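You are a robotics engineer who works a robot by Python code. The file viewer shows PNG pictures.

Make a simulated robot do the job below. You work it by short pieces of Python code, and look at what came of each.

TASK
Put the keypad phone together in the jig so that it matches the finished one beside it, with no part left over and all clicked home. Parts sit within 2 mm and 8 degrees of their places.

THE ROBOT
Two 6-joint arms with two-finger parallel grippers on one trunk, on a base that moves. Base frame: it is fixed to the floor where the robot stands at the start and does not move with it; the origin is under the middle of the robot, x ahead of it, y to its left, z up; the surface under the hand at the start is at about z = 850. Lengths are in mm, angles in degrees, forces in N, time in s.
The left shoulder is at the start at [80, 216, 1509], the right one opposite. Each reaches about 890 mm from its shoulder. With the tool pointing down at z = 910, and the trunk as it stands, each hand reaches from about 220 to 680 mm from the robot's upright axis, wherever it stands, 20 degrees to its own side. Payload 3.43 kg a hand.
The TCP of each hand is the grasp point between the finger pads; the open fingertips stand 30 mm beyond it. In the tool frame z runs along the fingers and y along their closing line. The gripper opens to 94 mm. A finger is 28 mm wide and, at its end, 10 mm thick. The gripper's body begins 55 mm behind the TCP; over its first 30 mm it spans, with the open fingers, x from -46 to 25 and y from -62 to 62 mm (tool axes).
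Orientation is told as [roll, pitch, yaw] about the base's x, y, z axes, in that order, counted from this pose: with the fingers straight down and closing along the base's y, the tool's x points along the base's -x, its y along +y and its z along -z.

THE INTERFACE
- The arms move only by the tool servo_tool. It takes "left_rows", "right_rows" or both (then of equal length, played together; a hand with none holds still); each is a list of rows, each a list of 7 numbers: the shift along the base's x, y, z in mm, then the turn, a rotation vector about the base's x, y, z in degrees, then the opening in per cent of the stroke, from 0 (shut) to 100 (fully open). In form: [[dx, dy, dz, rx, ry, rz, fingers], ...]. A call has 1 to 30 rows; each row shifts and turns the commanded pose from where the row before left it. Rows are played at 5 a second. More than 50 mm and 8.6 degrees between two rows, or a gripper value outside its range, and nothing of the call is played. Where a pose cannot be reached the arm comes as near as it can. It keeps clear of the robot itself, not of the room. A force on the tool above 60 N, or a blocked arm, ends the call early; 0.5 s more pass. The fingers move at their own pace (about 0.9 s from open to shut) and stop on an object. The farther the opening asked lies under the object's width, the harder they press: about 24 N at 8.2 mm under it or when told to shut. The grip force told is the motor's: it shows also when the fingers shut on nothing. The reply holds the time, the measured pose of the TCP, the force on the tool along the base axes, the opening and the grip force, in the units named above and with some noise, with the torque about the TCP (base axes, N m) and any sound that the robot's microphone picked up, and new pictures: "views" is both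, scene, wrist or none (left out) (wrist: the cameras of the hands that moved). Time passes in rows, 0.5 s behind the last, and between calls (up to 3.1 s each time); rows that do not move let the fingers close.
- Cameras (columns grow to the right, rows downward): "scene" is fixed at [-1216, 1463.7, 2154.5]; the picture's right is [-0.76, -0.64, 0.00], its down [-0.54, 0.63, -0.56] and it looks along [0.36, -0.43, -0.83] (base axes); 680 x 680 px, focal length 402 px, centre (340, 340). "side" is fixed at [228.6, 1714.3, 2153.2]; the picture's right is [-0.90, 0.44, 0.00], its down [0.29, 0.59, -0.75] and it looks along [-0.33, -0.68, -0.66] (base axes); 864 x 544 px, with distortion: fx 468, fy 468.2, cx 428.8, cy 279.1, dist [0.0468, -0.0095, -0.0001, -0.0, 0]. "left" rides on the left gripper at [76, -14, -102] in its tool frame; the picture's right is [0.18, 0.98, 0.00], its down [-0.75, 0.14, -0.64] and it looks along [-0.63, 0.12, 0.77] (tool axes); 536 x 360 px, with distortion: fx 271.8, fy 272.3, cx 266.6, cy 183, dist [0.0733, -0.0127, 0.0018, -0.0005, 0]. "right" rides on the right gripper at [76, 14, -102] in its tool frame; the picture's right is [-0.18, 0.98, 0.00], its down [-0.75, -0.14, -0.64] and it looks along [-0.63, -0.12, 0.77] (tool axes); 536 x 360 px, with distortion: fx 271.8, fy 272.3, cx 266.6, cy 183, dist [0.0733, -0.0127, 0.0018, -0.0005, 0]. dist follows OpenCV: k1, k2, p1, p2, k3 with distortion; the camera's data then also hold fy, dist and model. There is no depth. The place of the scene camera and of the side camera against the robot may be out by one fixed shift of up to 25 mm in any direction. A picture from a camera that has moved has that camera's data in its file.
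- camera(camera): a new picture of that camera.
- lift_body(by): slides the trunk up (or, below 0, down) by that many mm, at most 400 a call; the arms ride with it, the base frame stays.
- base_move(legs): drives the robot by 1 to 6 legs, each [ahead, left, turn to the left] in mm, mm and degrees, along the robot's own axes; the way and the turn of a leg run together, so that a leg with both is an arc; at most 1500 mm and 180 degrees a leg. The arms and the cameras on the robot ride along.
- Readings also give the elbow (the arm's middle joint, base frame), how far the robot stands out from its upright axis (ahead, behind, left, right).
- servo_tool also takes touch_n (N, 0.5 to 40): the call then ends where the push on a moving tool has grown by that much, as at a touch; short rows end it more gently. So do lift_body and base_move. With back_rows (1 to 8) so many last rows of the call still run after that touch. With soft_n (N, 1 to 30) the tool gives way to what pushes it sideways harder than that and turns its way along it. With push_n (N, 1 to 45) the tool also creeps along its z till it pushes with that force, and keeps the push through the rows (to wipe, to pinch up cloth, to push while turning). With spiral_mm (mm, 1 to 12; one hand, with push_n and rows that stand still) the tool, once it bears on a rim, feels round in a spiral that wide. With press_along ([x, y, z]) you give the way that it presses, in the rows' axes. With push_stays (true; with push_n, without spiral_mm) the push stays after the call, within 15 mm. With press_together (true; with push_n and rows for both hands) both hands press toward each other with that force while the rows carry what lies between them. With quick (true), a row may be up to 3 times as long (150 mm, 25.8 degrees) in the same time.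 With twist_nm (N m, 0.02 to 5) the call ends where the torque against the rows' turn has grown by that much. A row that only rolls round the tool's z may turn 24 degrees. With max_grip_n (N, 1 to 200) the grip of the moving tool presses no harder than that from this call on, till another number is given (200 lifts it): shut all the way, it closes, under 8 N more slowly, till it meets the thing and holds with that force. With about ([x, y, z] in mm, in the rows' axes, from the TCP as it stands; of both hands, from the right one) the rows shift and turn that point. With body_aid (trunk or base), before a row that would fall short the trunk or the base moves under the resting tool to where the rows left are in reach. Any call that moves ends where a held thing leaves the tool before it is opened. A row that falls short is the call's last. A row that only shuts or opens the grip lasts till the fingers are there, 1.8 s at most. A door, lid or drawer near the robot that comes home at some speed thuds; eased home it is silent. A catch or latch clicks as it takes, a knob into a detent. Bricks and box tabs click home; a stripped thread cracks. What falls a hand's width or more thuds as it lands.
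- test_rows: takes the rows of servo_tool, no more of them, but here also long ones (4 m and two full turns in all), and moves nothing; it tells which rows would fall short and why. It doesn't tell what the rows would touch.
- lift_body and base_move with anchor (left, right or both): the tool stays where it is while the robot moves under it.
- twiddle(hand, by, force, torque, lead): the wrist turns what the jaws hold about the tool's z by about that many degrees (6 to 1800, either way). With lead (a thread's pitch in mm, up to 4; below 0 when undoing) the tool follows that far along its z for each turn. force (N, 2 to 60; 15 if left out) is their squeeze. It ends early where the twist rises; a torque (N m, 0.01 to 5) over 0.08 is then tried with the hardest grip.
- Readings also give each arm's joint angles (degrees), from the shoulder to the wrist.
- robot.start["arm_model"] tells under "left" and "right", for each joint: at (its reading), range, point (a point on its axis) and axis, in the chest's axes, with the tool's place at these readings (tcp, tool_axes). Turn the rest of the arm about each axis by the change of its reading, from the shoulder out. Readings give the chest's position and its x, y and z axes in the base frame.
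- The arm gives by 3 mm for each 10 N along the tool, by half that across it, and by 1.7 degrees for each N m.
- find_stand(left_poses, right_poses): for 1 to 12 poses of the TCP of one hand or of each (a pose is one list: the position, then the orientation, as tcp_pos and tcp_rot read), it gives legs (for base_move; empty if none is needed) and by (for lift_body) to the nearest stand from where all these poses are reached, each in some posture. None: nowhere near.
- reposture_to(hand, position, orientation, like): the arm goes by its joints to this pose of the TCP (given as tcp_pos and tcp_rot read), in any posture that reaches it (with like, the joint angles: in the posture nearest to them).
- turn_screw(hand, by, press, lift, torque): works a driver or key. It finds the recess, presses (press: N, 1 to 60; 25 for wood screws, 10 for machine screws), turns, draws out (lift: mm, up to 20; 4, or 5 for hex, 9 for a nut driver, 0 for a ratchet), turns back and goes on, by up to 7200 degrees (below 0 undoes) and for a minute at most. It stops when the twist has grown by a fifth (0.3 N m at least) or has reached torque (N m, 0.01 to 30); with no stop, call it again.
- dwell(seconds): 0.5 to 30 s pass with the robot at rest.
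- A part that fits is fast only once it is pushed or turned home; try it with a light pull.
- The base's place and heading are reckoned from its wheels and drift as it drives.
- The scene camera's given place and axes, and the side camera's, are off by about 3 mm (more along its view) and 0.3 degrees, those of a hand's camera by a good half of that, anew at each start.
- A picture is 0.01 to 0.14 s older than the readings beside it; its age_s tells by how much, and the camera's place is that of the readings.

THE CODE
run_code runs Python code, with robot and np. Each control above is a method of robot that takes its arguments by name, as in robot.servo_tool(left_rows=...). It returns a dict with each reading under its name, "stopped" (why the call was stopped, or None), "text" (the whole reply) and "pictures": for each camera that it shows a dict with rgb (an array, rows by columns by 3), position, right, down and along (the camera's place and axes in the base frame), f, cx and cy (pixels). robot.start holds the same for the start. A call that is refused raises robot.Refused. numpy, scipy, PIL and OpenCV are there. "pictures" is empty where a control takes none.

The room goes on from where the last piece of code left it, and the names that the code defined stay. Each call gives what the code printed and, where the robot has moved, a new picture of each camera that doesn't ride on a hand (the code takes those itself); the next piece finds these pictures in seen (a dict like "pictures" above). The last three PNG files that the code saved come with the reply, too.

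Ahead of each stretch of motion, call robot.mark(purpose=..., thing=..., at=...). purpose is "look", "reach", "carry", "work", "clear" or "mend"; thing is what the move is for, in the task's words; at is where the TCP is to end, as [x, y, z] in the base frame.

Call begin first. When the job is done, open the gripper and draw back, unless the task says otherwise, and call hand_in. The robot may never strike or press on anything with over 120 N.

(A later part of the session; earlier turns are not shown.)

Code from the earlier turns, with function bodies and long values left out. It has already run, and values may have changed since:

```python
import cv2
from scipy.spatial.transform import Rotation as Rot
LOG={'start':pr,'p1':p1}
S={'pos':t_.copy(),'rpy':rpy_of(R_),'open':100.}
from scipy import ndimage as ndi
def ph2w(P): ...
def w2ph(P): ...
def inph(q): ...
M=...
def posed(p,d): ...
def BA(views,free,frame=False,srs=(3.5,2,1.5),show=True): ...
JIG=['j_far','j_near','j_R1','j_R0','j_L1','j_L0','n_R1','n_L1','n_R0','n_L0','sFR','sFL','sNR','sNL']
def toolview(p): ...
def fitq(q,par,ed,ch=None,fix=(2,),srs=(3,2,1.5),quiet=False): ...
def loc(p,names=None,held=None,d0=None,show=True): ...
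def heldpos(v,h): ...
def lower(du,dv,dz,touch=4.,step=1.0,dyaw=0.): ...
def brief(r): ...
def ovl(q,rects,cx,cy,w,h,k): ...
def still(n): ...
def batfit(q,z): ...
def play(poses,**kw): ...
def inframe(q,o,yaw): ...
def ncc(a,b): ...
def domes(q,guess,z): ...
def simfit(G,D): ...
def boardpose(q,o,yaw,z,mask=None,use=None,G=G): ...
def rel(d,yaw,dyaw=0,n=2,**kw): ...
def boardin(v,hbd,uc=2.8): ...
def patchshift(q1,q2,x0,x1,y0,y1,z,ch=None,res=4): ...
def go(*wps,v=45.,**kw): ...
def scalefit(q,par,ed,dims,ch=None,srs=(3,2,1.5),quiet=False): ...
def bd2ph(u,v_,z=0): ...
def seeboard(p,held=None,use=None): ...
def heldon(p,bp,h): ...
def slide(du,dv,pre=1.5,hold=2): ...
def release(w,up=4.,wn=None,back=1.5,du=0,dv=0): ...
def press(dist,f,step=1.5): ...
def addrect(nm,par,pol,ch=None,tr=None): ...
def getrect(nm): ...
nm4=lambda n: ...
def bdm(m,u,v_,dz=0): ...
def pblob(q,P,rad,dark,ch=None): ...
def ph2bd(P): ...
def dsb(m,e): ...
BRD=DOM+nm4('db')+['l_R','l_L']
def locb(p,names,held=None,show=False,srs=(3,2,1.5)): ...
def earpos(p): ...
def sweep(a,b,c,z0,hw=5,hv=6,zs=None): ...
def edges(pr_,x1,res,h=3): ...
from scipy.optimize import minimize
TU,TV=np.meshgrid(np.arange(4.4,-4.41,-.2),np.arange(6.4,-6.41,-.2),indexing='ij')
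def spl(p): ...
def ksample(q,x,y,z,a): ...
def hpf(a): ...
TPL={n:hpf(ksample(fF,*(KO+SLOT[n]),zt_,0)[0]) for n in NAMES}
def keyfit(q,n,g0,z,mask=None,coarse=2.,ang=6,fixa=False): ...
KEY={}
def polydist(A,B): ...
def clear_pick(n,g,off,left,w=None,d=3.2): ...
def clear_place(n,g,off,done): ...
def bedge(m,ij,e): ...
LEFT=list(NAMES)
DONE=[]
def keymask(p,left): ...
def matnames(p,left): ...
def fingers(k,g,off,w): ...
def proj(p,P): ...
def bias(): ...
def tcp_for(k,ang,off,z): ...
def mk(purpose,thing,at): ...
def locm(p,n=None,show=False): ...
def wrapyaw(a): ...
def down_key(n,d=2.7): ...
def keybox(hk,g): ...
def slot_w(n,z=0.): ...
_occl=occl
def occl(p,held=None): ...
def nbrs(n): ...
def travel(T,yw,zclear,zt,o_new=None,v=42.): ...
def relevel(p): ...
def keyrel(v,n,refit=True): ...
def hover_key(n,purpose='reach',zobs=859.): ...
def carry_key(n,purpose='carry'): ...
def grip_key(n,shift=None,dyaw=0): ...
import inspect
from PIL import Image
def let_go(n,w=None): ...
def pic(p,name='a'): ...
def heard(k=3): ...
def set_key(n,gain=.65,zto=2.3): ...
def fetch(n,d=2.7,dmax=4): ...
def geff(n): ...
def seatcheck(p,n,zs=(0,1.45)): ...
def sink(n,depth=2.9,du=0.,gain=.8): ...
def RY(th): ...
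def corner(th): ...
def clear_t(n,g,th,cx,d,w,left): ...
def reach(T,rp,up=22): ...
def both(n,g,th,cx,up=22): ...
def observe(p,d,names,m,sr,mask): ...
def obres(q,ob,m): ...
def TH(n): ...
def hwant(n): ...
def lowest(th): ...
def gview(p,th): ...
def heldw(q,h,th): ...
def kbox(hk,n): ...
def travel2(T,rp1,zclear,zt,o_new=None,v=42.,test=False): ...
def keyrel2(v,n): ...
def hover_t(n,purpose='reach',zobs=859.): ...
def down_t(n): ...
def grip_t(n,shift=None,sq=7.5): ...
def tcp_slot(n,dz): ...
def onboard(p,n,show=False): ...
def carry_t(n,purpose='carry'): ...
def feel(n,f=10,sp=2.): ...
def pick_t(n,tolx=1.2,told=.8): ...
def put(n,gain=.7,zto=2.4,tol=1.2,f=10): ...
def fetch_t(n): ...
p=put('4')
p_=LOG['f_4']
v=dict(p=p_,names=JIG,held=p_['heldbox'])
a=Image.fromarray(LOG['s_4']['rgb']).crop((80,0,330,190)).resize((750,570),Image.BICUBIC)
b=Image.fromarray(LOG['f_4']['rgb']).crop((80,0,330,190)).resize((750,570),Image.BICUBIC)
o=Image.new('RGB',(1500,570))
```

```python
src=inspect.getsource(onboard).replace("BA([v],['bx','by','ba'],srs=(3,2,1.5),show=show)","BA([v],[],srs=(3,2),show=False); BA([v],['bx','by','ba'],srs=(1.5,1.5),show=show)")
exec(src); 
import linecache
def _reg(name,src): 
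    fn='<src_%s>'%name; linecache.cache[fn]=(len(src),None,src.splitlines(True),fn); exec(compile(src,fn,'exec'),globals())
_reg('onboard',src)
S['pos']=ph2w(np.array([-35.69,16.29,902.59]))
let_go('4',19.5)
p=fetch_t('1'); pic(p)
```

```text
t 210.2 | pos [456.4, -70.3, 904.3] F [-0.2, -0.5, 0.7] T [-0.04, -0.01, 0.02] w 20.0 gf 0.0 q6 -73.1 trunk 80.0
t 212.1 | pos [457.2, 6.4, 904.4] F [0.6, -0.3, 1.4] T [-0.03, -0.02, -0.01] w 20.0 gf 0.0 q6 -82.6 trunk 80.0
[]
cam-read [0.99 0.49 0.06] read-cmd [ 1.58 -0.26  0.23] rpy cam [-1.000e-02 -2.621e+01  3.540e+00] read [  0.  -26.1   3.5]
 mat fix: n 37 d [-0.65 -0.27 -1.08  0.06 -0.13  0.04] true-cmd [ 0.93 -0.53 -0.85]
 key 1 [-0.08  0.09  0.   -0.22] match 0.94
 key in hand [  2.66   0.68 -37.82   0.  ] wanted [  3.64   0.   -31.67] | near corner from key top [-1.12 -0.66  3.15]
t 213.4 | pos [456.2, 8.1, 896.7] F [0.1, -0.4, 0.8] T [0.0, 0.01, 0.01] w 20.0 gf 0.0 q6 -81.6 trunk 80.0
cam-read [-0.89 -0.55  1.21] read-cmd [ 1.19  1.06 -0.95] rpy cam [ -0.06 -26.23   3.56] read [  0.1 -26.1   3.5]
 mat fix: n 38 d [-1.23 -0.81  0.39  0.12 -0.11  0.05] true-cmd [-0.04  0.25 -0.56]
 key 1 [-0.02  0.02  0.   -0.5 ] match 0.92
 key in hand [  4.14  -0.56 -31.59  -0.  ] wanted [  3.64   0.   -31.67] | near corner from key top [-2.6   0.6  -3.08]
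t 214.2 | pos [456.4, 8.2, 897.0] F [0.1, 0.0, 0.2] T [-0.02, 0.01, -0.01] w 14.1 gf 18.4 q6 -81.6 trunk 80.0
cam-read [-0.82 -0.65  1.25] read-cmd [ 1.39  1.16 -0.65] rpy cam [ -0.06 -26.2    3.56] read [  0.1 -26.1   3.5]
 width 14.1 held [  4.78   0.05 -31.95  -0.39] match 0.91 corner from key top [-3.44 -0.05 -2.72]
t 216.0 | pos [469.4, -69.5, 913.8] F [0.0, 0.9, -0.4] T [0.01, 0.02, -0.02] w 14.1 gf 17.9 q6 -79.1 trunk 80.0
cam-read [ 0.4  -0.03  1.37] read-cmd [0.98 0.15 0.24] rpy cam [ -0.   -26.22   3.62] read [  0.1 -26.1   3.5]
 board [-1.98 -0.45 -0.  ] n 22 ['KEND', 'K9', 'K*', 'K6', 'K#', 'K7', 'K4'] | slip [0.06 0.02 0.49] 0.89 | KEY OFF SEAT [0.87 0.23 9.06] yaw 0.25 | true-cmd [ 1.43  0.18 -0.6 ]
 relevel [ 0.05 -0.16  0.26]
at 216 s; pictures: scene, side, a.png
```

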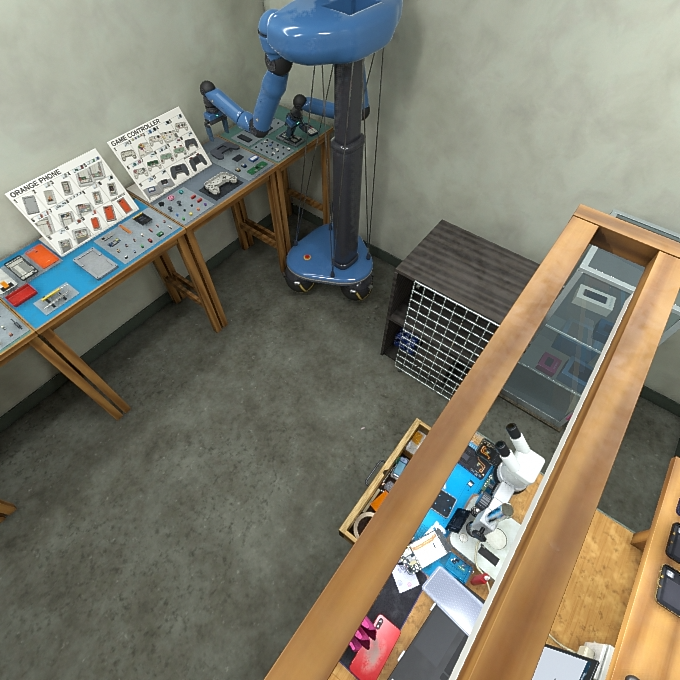

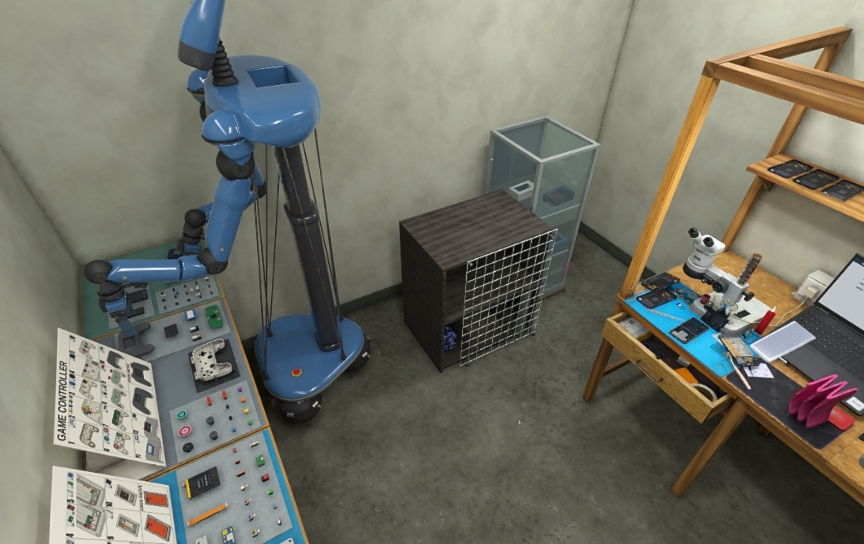

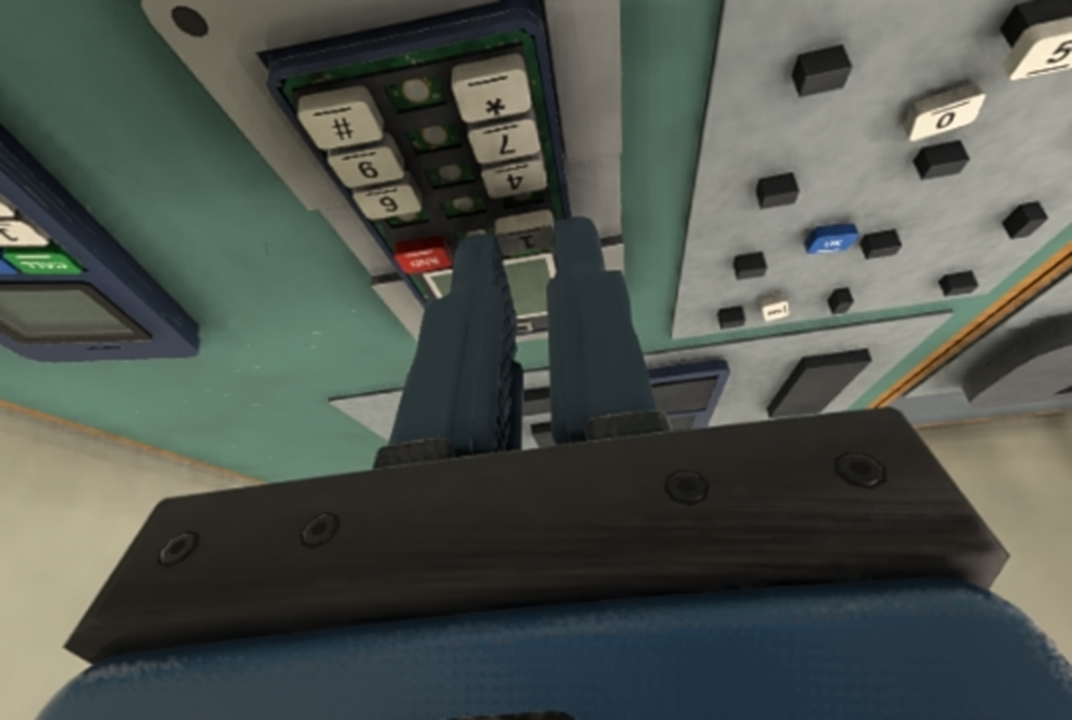

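```python
p=put('1',.65); pic(p)
```

```text
t 217.2 | pos [469.4, -70.1, 907.2] F [0.3, 0.7, -0.8] T [0.0, 0.01, 0.0] w 14.1 gf 18.2 q6 -77.9 trunk 80.0
cam-read [-0.51  0.01  0.28] read-cmd [ 1.53 -0.26  0.3 ] rpy cam [  0.05 -26.13   3.45] read [  0.  -26.1   3.5]
 board [-2.5  -0.44 -0.03] n 24 ['KEND', 'KCALL', 'K9', 'K*', 'K6', 'K#', 'K7', 'K4'] | slip [-0.05  0.01 -0.05] 0.89 | KEY OFF SEAT [ 0.33 -0.42  2.28] yaw 0.19 | true-cmd [ 0.95 -0.33 -0.73]
t 218.9 | pos [470.6, -69.0, 904.6] F [-0.2, 1.0, 2.2] T [-0.03, 0.01, -0.02] w 14.1 gf 18.3 q6 -77.0 trunk 80.0
   >> the right tool went since the first touch: [-0.2, 0.2, 0.5] | heard: snap | stopped in row 2 (right hand): it sank and bears again, or is held from two sides; the commanded pose is now the measured one
cam-read [-0.22 -1.25 -0.19] read-cmd [0. 0. 0.] rpy cam [-2.000e-02 -2.649e+01  3.710e+00] read [  0.  -26.4   3.5]
 board [-2.58 -0.31  0.04] n 21 ['KCALL', 'K9', 'K*', 'K6', 'K#', 'K7'] | slip [-0.07 -0.01 -0.17] 0.91 | KEY OFF SEAT [ 0.77 -0.08 -0.61] yaw 0.27 | true-cmd [-1.69 -0.69 -1.35]
SNAP True
at 219 s; pictures: scene, side, a.png
```

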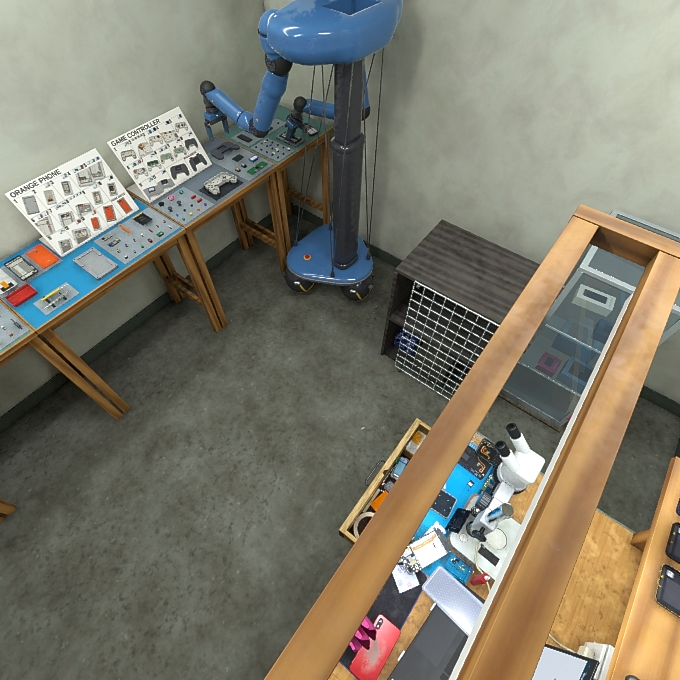

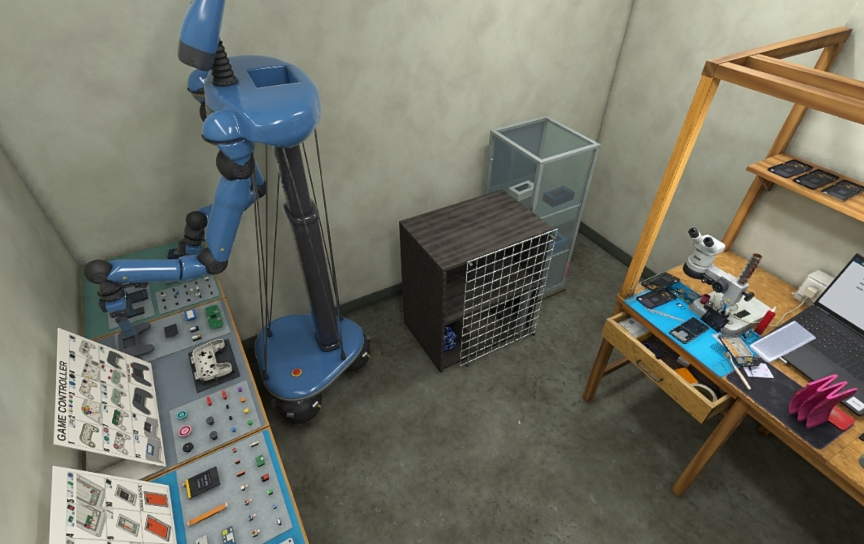

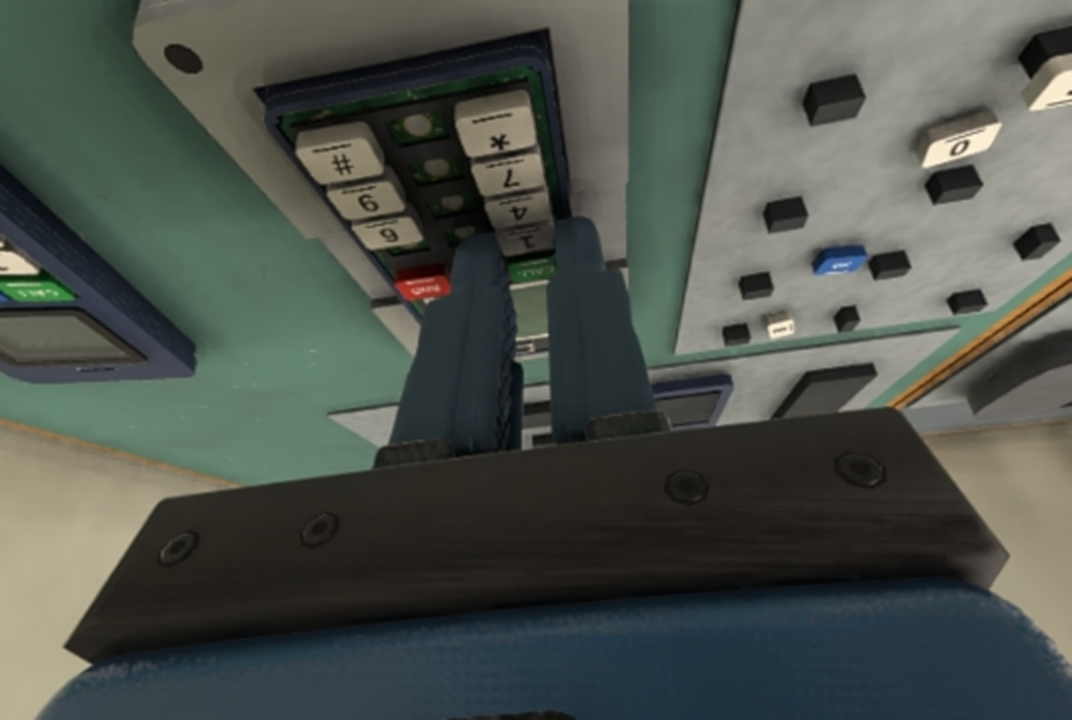

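```python
src=inspect.getsource(grip_t).replace("    hk,s_=keyfit(gview","    h[2]+=.45*min(1,th/25)\n    hk,s_=keyfit(gview"); _reg('grip_t',src)
let_go('1',19.5)
p=fetch_t('3'); pic(p)
```

```text
t 219.8 | pos [470.6, -70.3, 903.5] F [0.0, 0.1, 0.3] T [0.01, 0.01, -0.02] w 19.0 gf 0.0 q6 -76.8 trunk 80.0
t 223.6 | pos [420.4, 1.6, 904.2] F [-0.4, -0.2, 0.2] T [-0.01, 0.0, 0.03] w 19.0 gf 0.1 q6 -89.2 trunk 80.0
[]
cam-read [-0.11 -0.59 -0.23] read-cmd [2.8  0.85 0.03] rpy cam [  0.2  -25.63  92.92] read [  0.4 -25.6  92.9]
 mat fix: n 37 d [-0.53 -1.66 -0.61  0.22  0.13  0.11] true-cmd [ 2.27 -0.81 -0.58]
 key 3 [ 0.04 -0.16  0.    1.84] match 0.95
 key in hand [  4.4    2.19 -38.09   0.21] wanted [  3.64   0.   -31.67] | near corner from key top [-3.15 -2.01  3.41]
 relevel [ 0.3   0.38 -0.28]
t 224.6 | pos [417.4, 2.4, 898.3] F [-0.2, 1.4, 0.7] T [0.0, 0.0, -0.03] w 19.0 gf 0.1 q6 -87.5 trunk 80.0
cam-read [ 2.16 -1.2  -0.44] read-cmd [1.01 1.35 0.8 ] rpy cam [ -0.18 -25.99  93.12] read [  0.  -25.9  93.1]
 mat fix: n 34 d [ 1.61 -2.4  -0.87  0.19  0.08  0.1 ] true-cmd [ 2.62 -1.05 -0.07]
 key 3 [0.02 0.02 0.   1.83] match 0.94
 key in hand [ 4.320e+00  1.310e+00 -3.193e+01  1.000e-02] wanted [  3.64   0.   -31.67] | near corner from key top [-2.88 -1.37 -2.74]
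t 226.0 | pos [418.6, 2.3, 898.2] F [-1.1, 1.0, 1.1] T [0.01, 0.0, -0.01] w 14.2 gf 18.7 q6 -87.4 trunk 80.0
cam-read [ 0.54 -1.75 -1.13] read-cmd [2.21 1.25 0.7 ] rpy cam [ -0.15 -26.05  93.05] read [  0.  -25.9  93. ]
 width 14.2 held [  2.58   0.21 -31.19   0.04] match 0.92 corner from key top [-1.24 -0.21 -3.49]
t 229.9 | pos [474.2, -102.5, 912.3] F [0.4, -0.2, 0.0] T [0.0, 0.04, 0.02] w 14.2 gf 19.1 q6 -76.6 trunk 80.0
cam-read [-0.71  0.39  0.4 ] read-cmd [ 3.36 -0.47 -0.33] rpy cam [ -0.17 -26.31   3.57] read [ -0.2 -26.2   3.5]
 board [-2.29 -0.33 -0.02] n 25 ['KCALL', 'K9', 'K*', 'K6', 'K#', 'K7', 'K4', 'K1'] | slip [-0.01 -0.03  0.55] 0.92 | KEY OFF SEAT [0.31 0.03 8.22] yaw 0.16 | true-cmd [ 2.21 -0.49 -1.27]
 relevel [-0.19 -0.26  0.15]
at 230 s; pictures: scene, side, a.png
```

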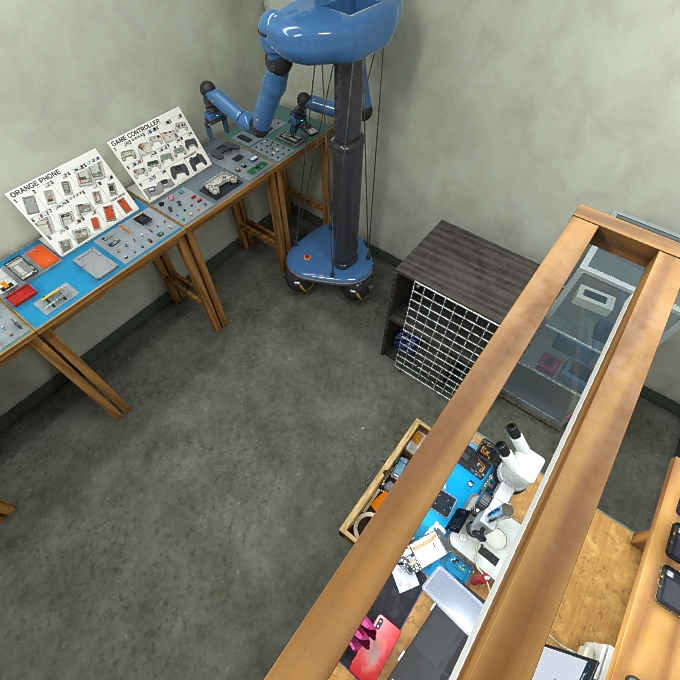

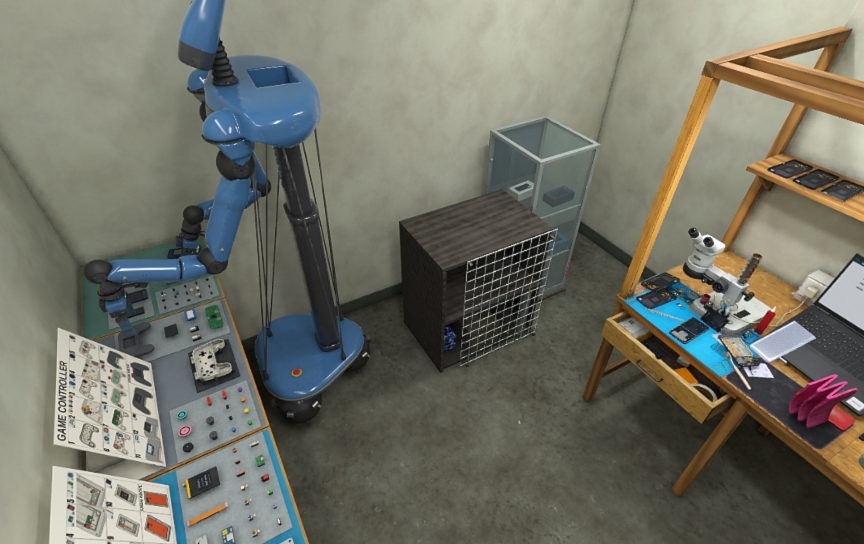

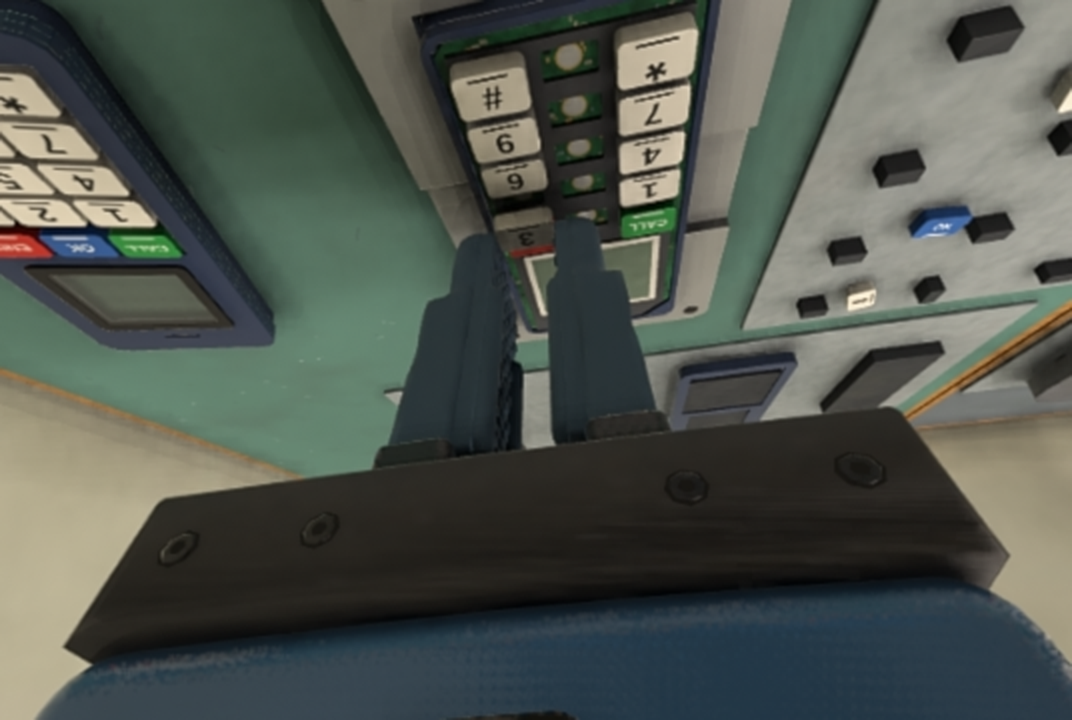

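```python
def keyfit5(q,n,g0,z,mask):
    T_=TPL[n]
    def sc(x):
        R_=Rot.from_euler('yz',[x[3]*8,x[2]*5],degrees=True).as_matrix() if abs(x[2]*5)%180<45 or abs(x[2]*5)%180>135 else Rot.from_euler('zy',[x[2]*5,x[3]*8],degrees=True).as_matrix()
        P=np.stack([TU.ravel(),TV.ravel(),np.zeros(TU.size)],1)@R_.T+[x[0],x[1],z]; uv=proj(q,P)
        a=hpf(ndi.map_coordinates(spl(q),uv[:,::-1].T,order=3,prefilter=False,mode='nearest').reshape(TU.shape))
        ok=~mask[np.clip(np.round(uv[:,1]).astype(int),0,359),np.clip(np.round(uv[:,0]).astype(int),0,535)].reshape(TU.shape)
        return -ncc(a[ok],T_[ok])
    x0=np.r_[g0[0],g0[1],g0[2]/5,0]; r=minimize(sc,x0,method='Nelder-Mead',options=dict(initial_simplex=np.vstack([x0,x0+np.eye(4)*.3]),xatol=.01,fatol=1e-5))
    return np.round(r.x*[1,1,5,8],2),round(-r.fun,3)
for nm,n,h in [('g_3','3',[4.3,1.3,-31.9]),('i_3','3',S['hk']),('c_3','3',S['hk']),('g_1','1',[4.14,-.56,-31.6]),('c_1','1',[4.78,0,-31.95]),('f_1','1',[4.78,0,-31.95]),('c_4','4',[7.5,0,-31]),('f_4','4',[7.5,0,-31])]:
    p_=LOG[nm]; print(nm,keyfit5(gview(p_,TH(n)),n,[h[0],h[1],0],h[2],_occl(p_)))
o=Image.new('RGB',(1500,500))
for i,nm in enumerate(['g_3','i_3','c_3']): o.paste(Image.fromarray(np.clip(LOG[nm]['rgb']*1.5,0,255).astype(np.uint8)).crop((238,90,288,140)).resize((500,500),Image.BICUBIC),(500*i,0))
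o.save('/tmp/a.png')
```

```text
g_3 (array([ 4.17,  1.37,  1.87, -0.01]), np.float64(0.937))
i_3 (array([2.57, 0.21, 0.02, 0.37]), np.float64(0.925))
c_3 (array([2.51, 0.18, 0.59, 1.28]), np.float64(0.927))
g_1 (array([ 3.89, -0.6 , -0.5 ,  1.57]), np.float64(0.924))
c_1 (array([ 4.77,  0.06, -0.12,  1.1 ]), np.float64(0.894))
f_1 (array([ 4.7 ,  0.04, -0.71,  0.4 ]), np.float64(0.908))
c_4 (array([7.54, 0.02, 0.69, 0.82]), np.float64(0.952))
f_4 (array([7.5 , 0.01, 1.75, 0.06]), np.float64(0.947))
at 230 s; pictures: a.png
```

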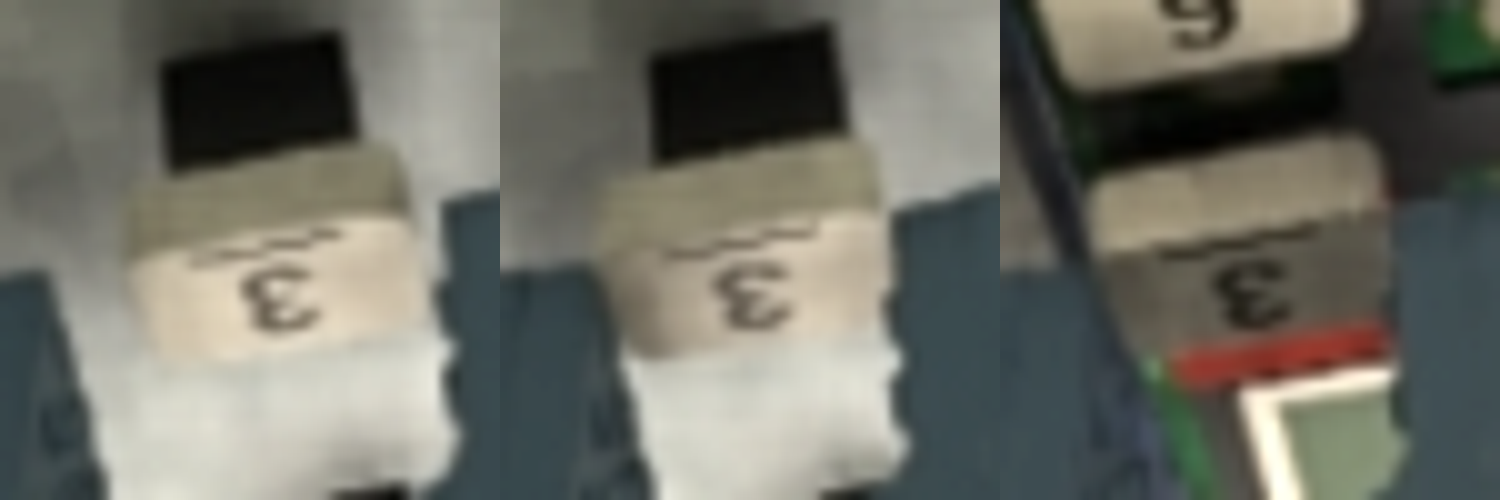

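```python
p=put('3',.65); pic(p)
```

```text
t 231.1 | pos [471.8, -101.3, 906.6] F [-0.1, 0.1, 0.6] T [0.03, 0.02, 0.01] w 14.2 gf 18.7 q6 -75.4 trunk 80.0
cam-read [-0.06 -0.61 -0.58] read-cmd [ 1.16  0.76 -0.21] rpy cam [ -0.25 -26.27   3.5 ] read [ -0.2 -26.2   3.5]
 board [-2.36 -0.33 -0.08] n 25 ['KEND', 'KCALL', 'K9', 'K*', 'K6', 'K#', 'K7', 'K4', 'K1'] | slip [-0.09 -0.03  0.54] 0.93 | KEY OFF SEAT [-0.88  0.79  1.61] yaw 0.27 | true-cmd [ 1.08  0.3  -2.06]
t 232.7 | pos [472.2, -102.2, 904.4] F [-0.6, -1.5, 2.0] T [-0.02, 0.01, 0.0] w 14.2 gf 19.2 q6 -74.8 trunk 80.0
   >> the right tool went since the first touch: [-0.1, -0.1, 0.4] | heard: snap | stopped in row 2 (right hand): it sank and bears again, or is held from two sides; the commanded pose is now the measured one
cam-read [-0.53  1.06  0.86] read-cmd [0. 0. 0.] rpy cam [ -0.1  -26.6    3.44] read [ -0.1 -26.5   3.4]
 board [-2.65  0.18 -0.11] n 24 ['KEND', 'KCALL', 'K9', 'K*', 'K#', 'K7', 'K4', 'K1'] | slip [-0.1  -0.02  0.37] 0.94 | KEY OFF SEAT [-0.52  0.28  0.38] yaw 0.24 | true-cmd [-0.6   0.38 -0.89]
SNAP True
at 233 s; pictures: scene, side, a.png
```

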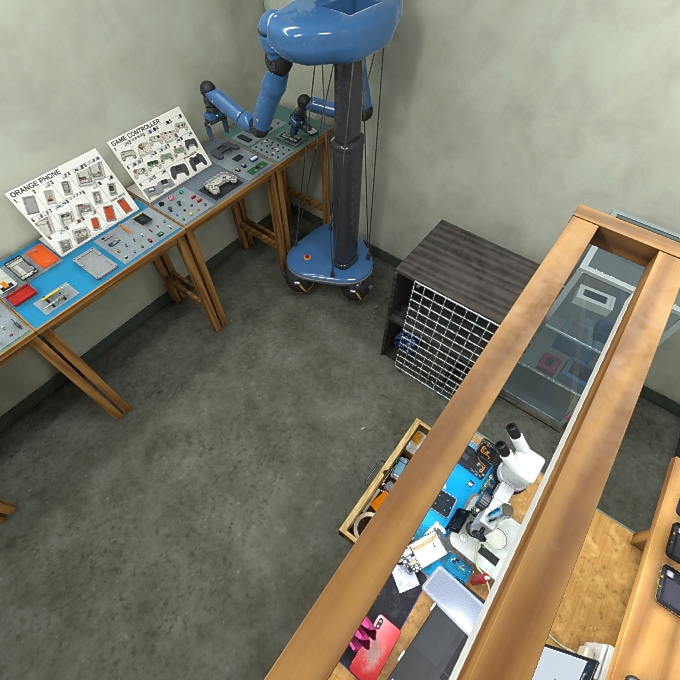

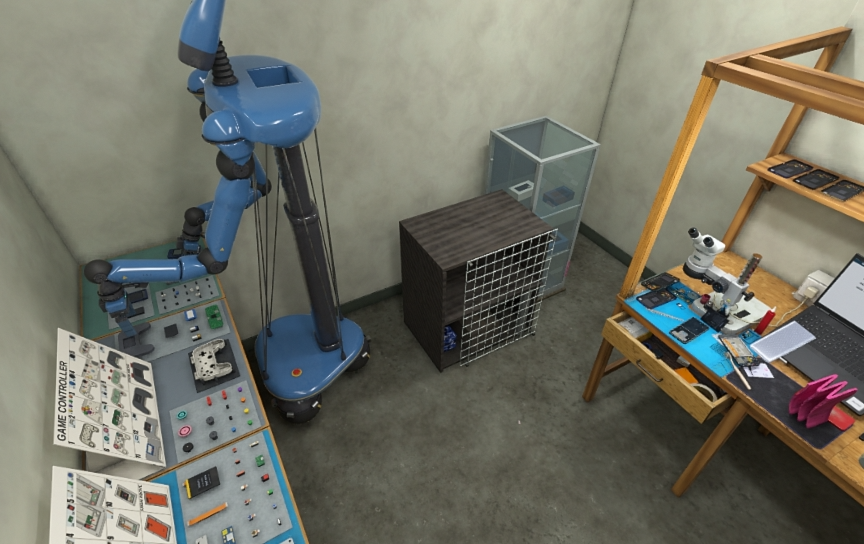

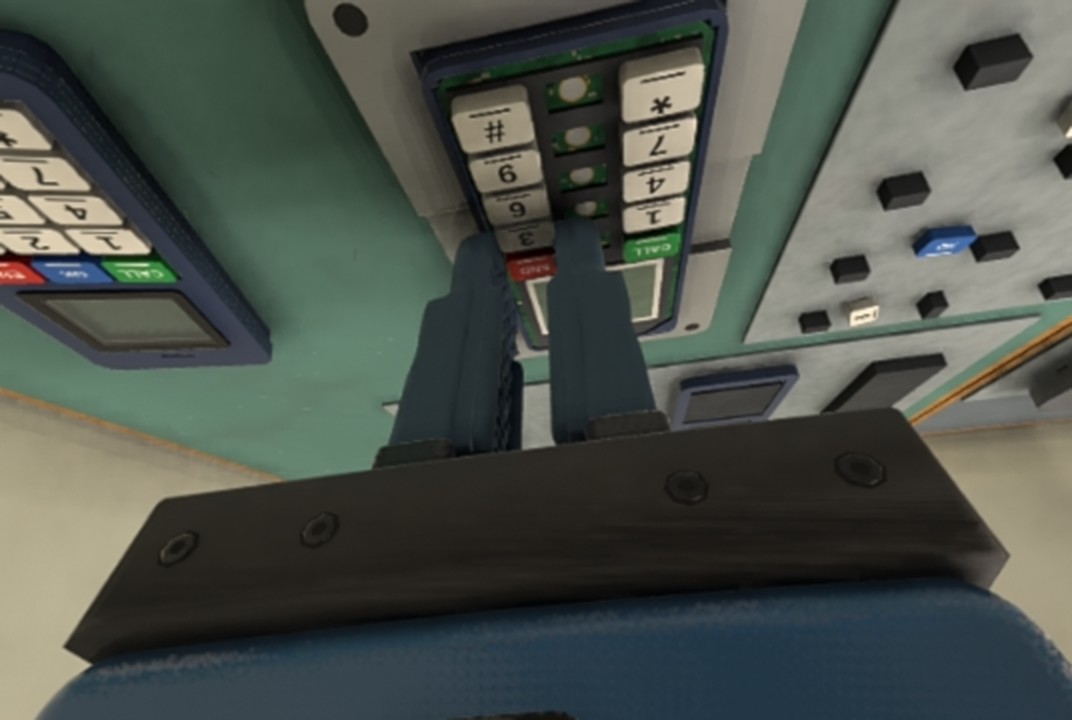

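```python
src=inspect.getsource(grip_t).replace("h[2]+=.45*","h[2]+=.25*"); _reg('grip_t',src)
let_go('3',19.5)
p=fetch_t('0'); pic(p)
```

```text
t 233.6 | pos [472.9, -101.1, 903.4] F [-0.1, 0.1, 0.6] T [-0.02, 0.0, 0.0] w 19.2 gf 0.0 q6 -74.7 trunk 80.0
t 237.9 | pos [504.0, 24.6, 896.8] F [0.2, -0.7, -1.1] T [-0.06, 0.04, 0.02] w 14.0 gf 0.0 q6 -95.3 trunk 80.0
[]
cam-read [ 0.08 -2.82  0.46] read-cmd [ 2.12  2.46 -0.88] rpy cam [  0.17 -21.95 104.97] read [  0.3 -21.9 104.8]
 mat fix: n 42 d [ 0.51 -2.11 -0.36  0.29  0.1  -0.01] true-cmd [ 2.63  0.35 -1.24]
 key 0 [-2.57  0.16  0.    1.  ] match 0.16
 key in hand [  2.05   2.63 -38.94   0.15] wanted [  1.71   0.   -31.78] | near corner from key top [-2.98 -2.52  4.25]
t 239.1 | pos [503.3, 22.4, 890.2] F [-1.0, 0.1, 0.2] T [0.01, 0.03, -0.03] w 14.0 gf 0.0 q6 -94.2 trunk 80.0
cam-read [-0.48  0.24  0.2 ] read-cmd [2.88 0.45 0.23] rpy cam [  0.18 -21.97 104.82] read [  0.3 -21.9 104.8]
 mat fix: n 42 d [-0.87 -0.42 -0.54  0.25  0.09  0.08] true-cmd [ 2.01  0.03 -0.32]
 key 0 [ 0.98 -0.25  0.    0.33] match 0.11
 key in hand [  2.02   0.49 -32.16   0.2 ] wanted [  1.71   0.   -31.78] | near corner from key top [-2.96 -0.38 -2.53]
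t 239.9 | pos [503.5, 22.4, 889.9] F [0.3, -0.2, -0.6] T [-0.01, 0.02, 0.0] w 2.1 gf 0.1 q6 -94.2 trunk 80.0
cam-read [-0.59  0.23  0.09] read-cmd [ 3.08  0.45 -0.07] rpy cam [  0.2  -21.96 104.81] read [  0.3 -21.9 104.8]
 width 2.1 held [ -0.1   -2.   -31.62 -93.  ] match -0.0 corner from key top [-0.99  2.   -3.07]
Traceback (most recent call last):
  File "code133", line 3, in <module>
    p=fetch_t('0'); pic(p)
  File "code125", line 4, in fetch_t
    p,ok=pick_t(n)
         ~~~~~~^^^
  File "code123", line 7, in pick_t
    return grip_t(n,sh),True
           ~~~~~~^^^^^^
AssertionError
at 240 s; pictures: scene, side
```

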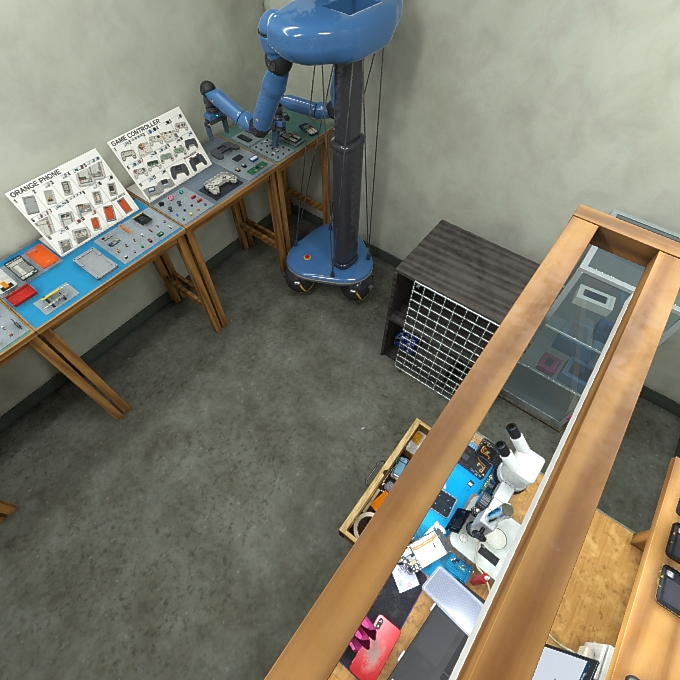

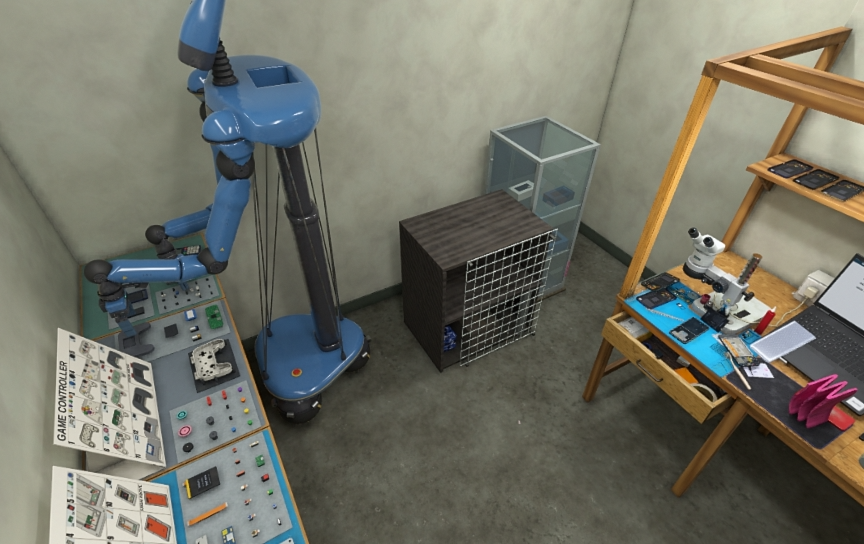

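```python
pic(LOG['h_0'],'a'); pic(LOG['i_0'],'b'); pic(LOG['h_3'],'c'); print(KEY['0'])
```

```text
[ 16.89755262 107.44722473 857.5         11.74639331]
at 240 s; pictures: a.png, b.png, c.png
```

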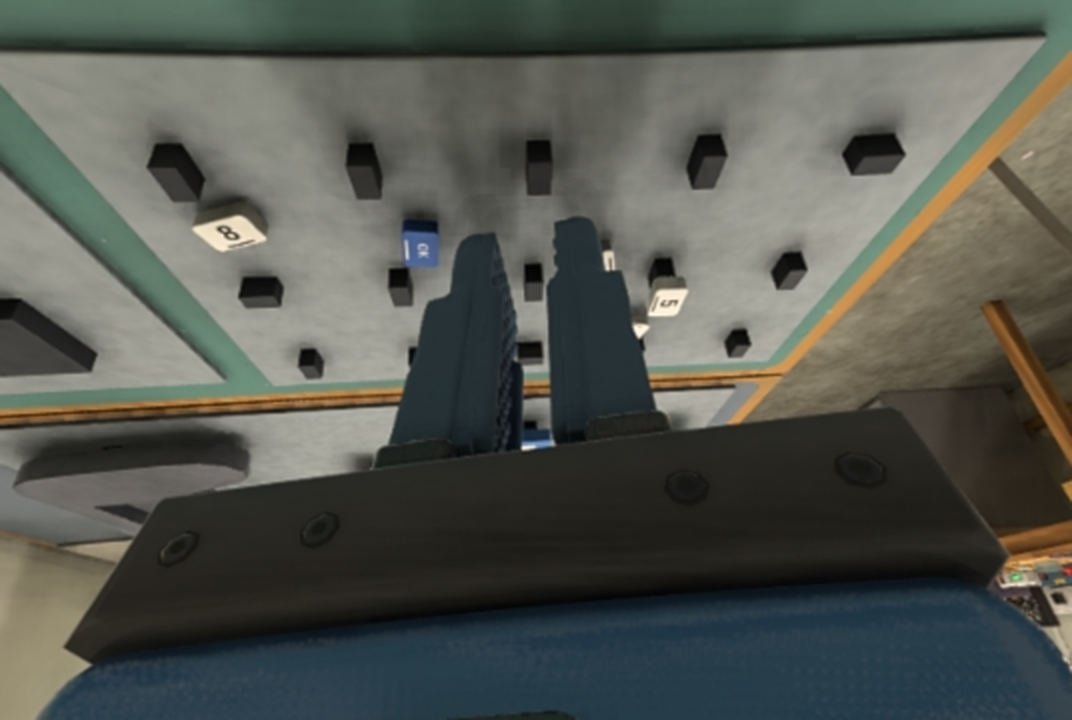

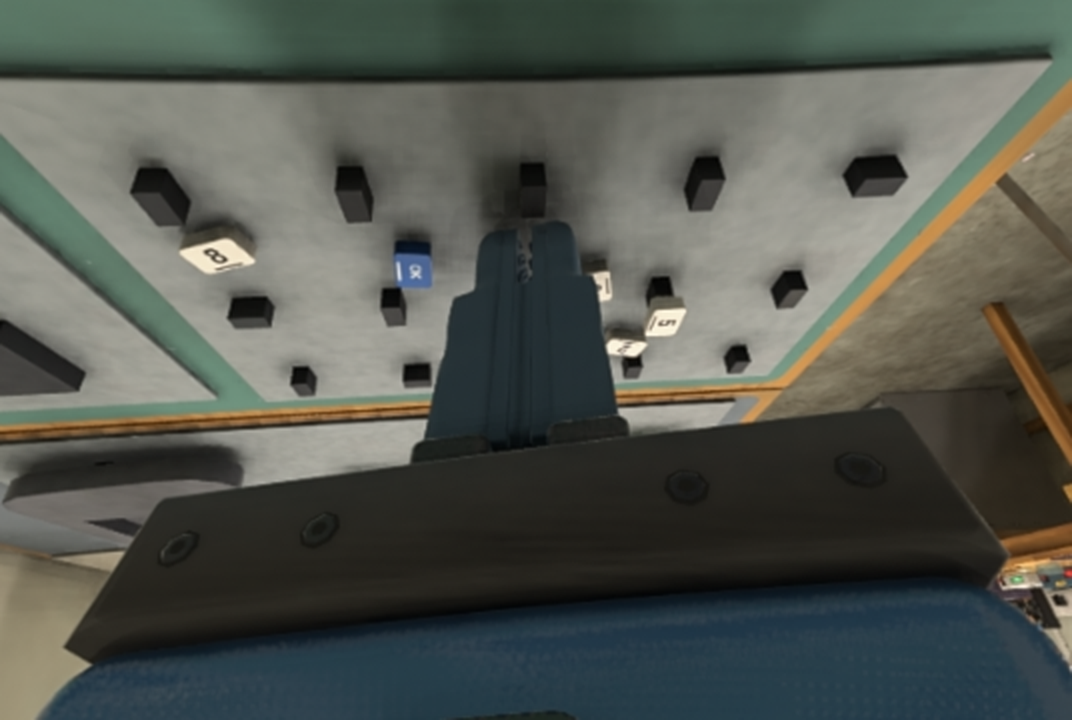

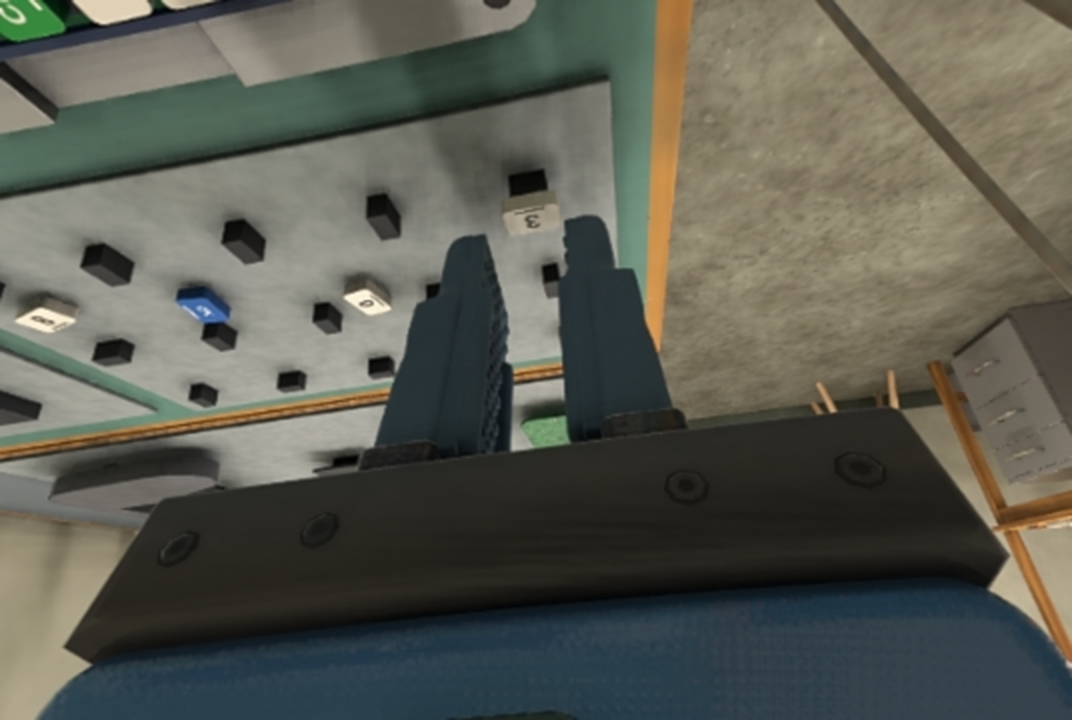

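```python
print(list(LOG.keys()))
def matview(nm,left,u0=-90,u1=120,v0=75,v1=200,z=857.5,s=.35):
    p_=LOG[nm]; v=dict(p=p_,names=matnames(p_,left)+JIG); BA([v],[],show=False,srs=(3,2,1.5)); q=inph(posed(p_,v['d']))
    U,V=np.meshgrid(np.arange(u0,u1,s),np.arange(v1,v0,-s)); uv=proj(q,np.stack([U.ravel(),V.ravel(),np.full(U.size,z)],1)).astype(np.float32)
    im=cv2.remap(p_['rgb'],uv[:,0].reshape(U.shape),uv[:,1].reshape(U.shape),cv2.INTER_CUBIC)
    for n in ['0','OK','2','8']:
        k=KEY[n]; cv2.circle(im,(int((k[0]-u0)/s),int((v1-k[1])/s)),4,(255,0,0),-1)
    cv2.putText(im,nm,(5,20),0,.7,(255,255,0),2); return im,q
ims=[matview(nm,LEFT)[0] for nm in ['f_CALL','h_9','h_*','c_6','h_3','i_0']]
Image.fromarray(np.vstack([np.hstack(ims[:2]),np.hstack(ims[2:4]),np.hstack(ims[4:])])).save('/tmp/a.png')
```

```text
['start', 'p1', 'fin', 'jig0', 'jig1', 'far0', 'far1', 'bat0', 'startr', 'p1r', 'finr', 'jig0r', 'far1r', 'bat1', 'bat2', 'bat3', 'bat4', 'bat5', 'bat6', 'bat7', 'bat8', 'bat9', 'brd0', 'brd1', 'brd2', 'brd3', 'brd4', 'brd5', 'brd6', 'brd7', 'brd8', 'brd9', 'brd10', 'dis0', 'dis1', 'dis2', 'dis3', 'dis4', 'dis5', 'dis6', 'dis7', 'ear0', 'ear1', 'ear2', 'ear3', 'ear4', 'ear5', 'ear6', 'ear7', 'ear8', 'ear9', 'ear10', 'keys0', 'h_CALL', 'g_CALL', 'i_CALL', 'c_CALL', 's_CALL', 'f_CALL', 'h_END', 'g_END', 'i_END', 'c_END', 's_END', 'f_END', 'h_9', 'g_9', 'i_9', 'c_9', 's_9', 'f_9', 'h_*', 'g_*', 'i_*', 'c_*', 's_*', 'f_*', 'h_6', 'g_6', 'i_6', 'c_6', 's_6', 'f_6', 'd_6', 'k_6', 'k2_6', 'k3_6', 'r_6', 'h_#', 'g_#', 'i_#', 'c_#', 's_#', 'f_#', 'h_7', 'g_7', 'i_7', 'c_7', 's_7', 'f_7', 'h_4', 'g_4', 'i_4', 'c_4', 's_4', 'f_4', 'h_1', 'g_1', 'i_1', 'c_1', 's_1', 'f_1', 'h_3', 'g_3', 'i_3', 'c_3', 's_3', 'f_3', 'h_0', 'g_0', 'i_0']
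at 240 s; pictures: a.png
```

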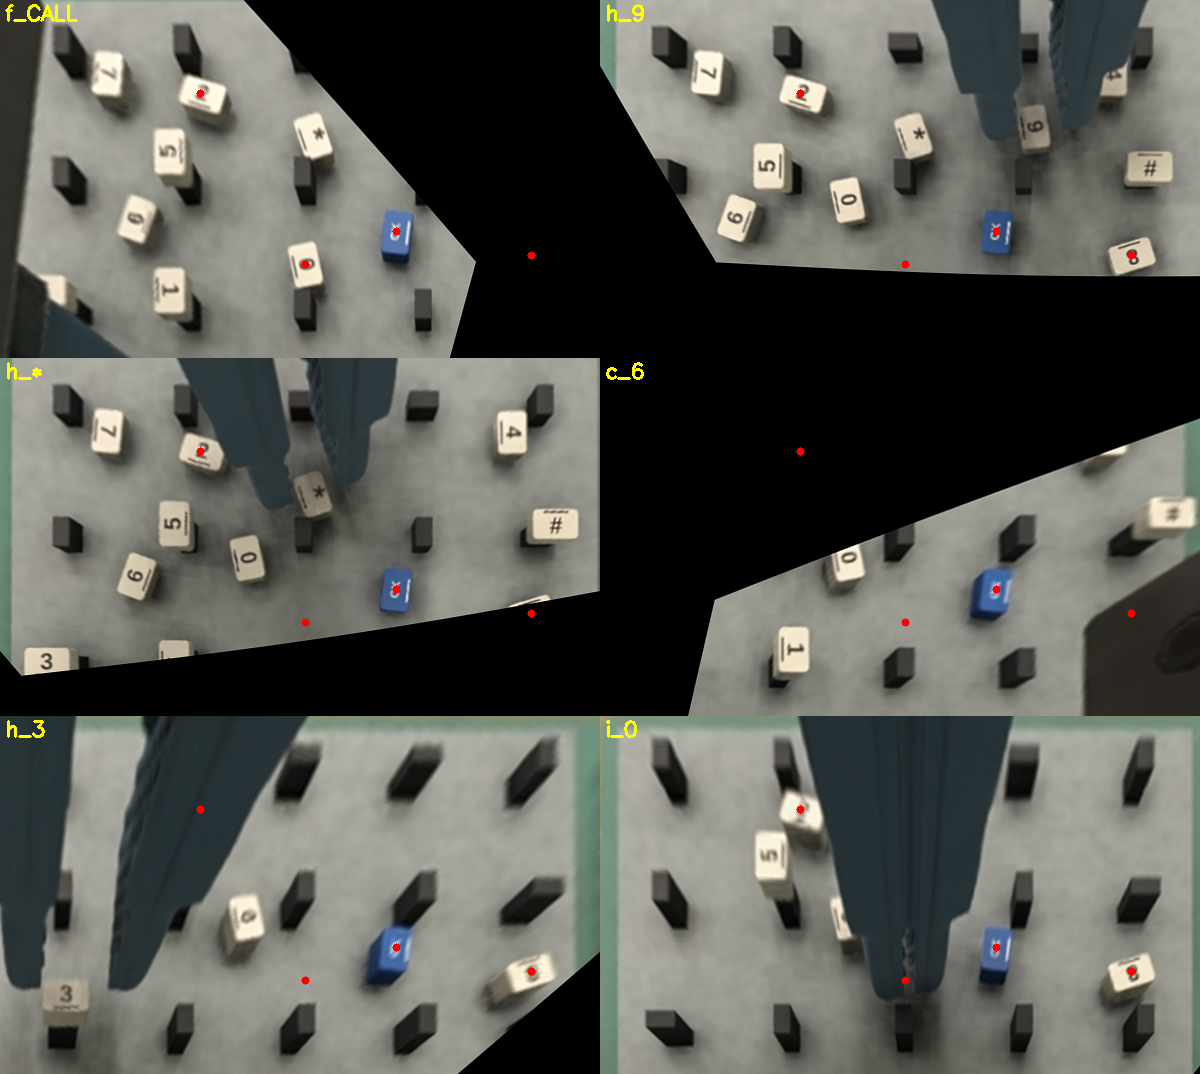

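```python
res=[]
for nm in ['h_9','g_9','h_*','g_*','h_3','g_3']:
    im,q=matview(nm,LEFT); k2,s_=keyfit(q,'0',[-3.7,130,12],857.5,occl(LOG[nm]),coarse=2.5,ang=4); print(nm,np.round(k2,2),s_); res.append(k2)
KEY['0']=np.median(res,0)
im,q=matview('i_0',LEFT)
for n in ['0','OK','5','2','8']: print(n,keyfit(q,n,KEY[n][[0,1,3]],KEY[n][2],occl(LOG['i_0']),coarse=1.5,ang=4),np.round(KEY[n],1))
for g in(90,-90): print(g,[(th,cx,clear_t('0',g,th,cx,2.9,14.5,LEFT)) for th in(18,22,26,30) for cx in(-2.8,-4)])
print(clear_t('0',90,22,-2.8,2.9,14.5,[m for m in LEFT if m!='5']))
```

```text
h_9 [ -3.66 130.1  857.5   11.96] 0.98
g_9 [ -3.7  130.04 857.5   11.36] 0.97
h_* [ -3.74 130.03 857.5   11.83] 0.96
g_* [ -3.78 130.04 857.5   11.66] 0.96
h_3 [ -3.83 129.73 857.5   12.22] 0.79
g_3 [ -3.81 129.79 857.5   11.51] 0.82
0 (array([ -4.85135027, 126.62836576, 857.5       ,  15.01941437]), 0.59) [ -3.8 130.  857.5  11.7]
OK (array([ 48.80083578, 118.67337246, 857.5       , 172.30271826]), 0.95) [ 48.9 118.9 857.5 172. ]
5 (array([-25.69299595, 138.51409878, 865.5       , 178.81326446]), 0.93) [-26.  138.9 865.5 179.7]
2 (array([-19.25805973, 167.03880103, 857.5       ,  76.95898162]), 0.59) [-19.7 167.4 857.5  73.9]
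8 (array([ 96.10555249, 110.60325948, 857.5       , -72.84683889]), 0.95) [ 96.1 110.5 857.5 -72.4]
90 [(18, -2.8, (-4.2, '5')), (18, -4, (-4.2, '5')), (22, -2.8, (-4.2, '5')), (22, -4, (-4.2, '5')), (26, -2.8, (-3.5, '5')), (26, -4, (-3.5, '5')), (30, -2.8, (-3.4, '5')), (30, -4, (-3.4, '5'))]
-90 [(18, -2.8, (-1.4, '5')), (18, -4, (-1.7, '5')), (22, -2.8, (-1.6, '5')), (22, -4, (-1.9, '5')), (26, -2.8, (-1.8, '5')), (26, -4, (-2.1, '5')), (30, -2.8, (-2.0, '5')), (30, -4, (-2.3, '5'))]
(-0.6, 'b21')
at 240 s; pictures: none, as the robot has not moved
```

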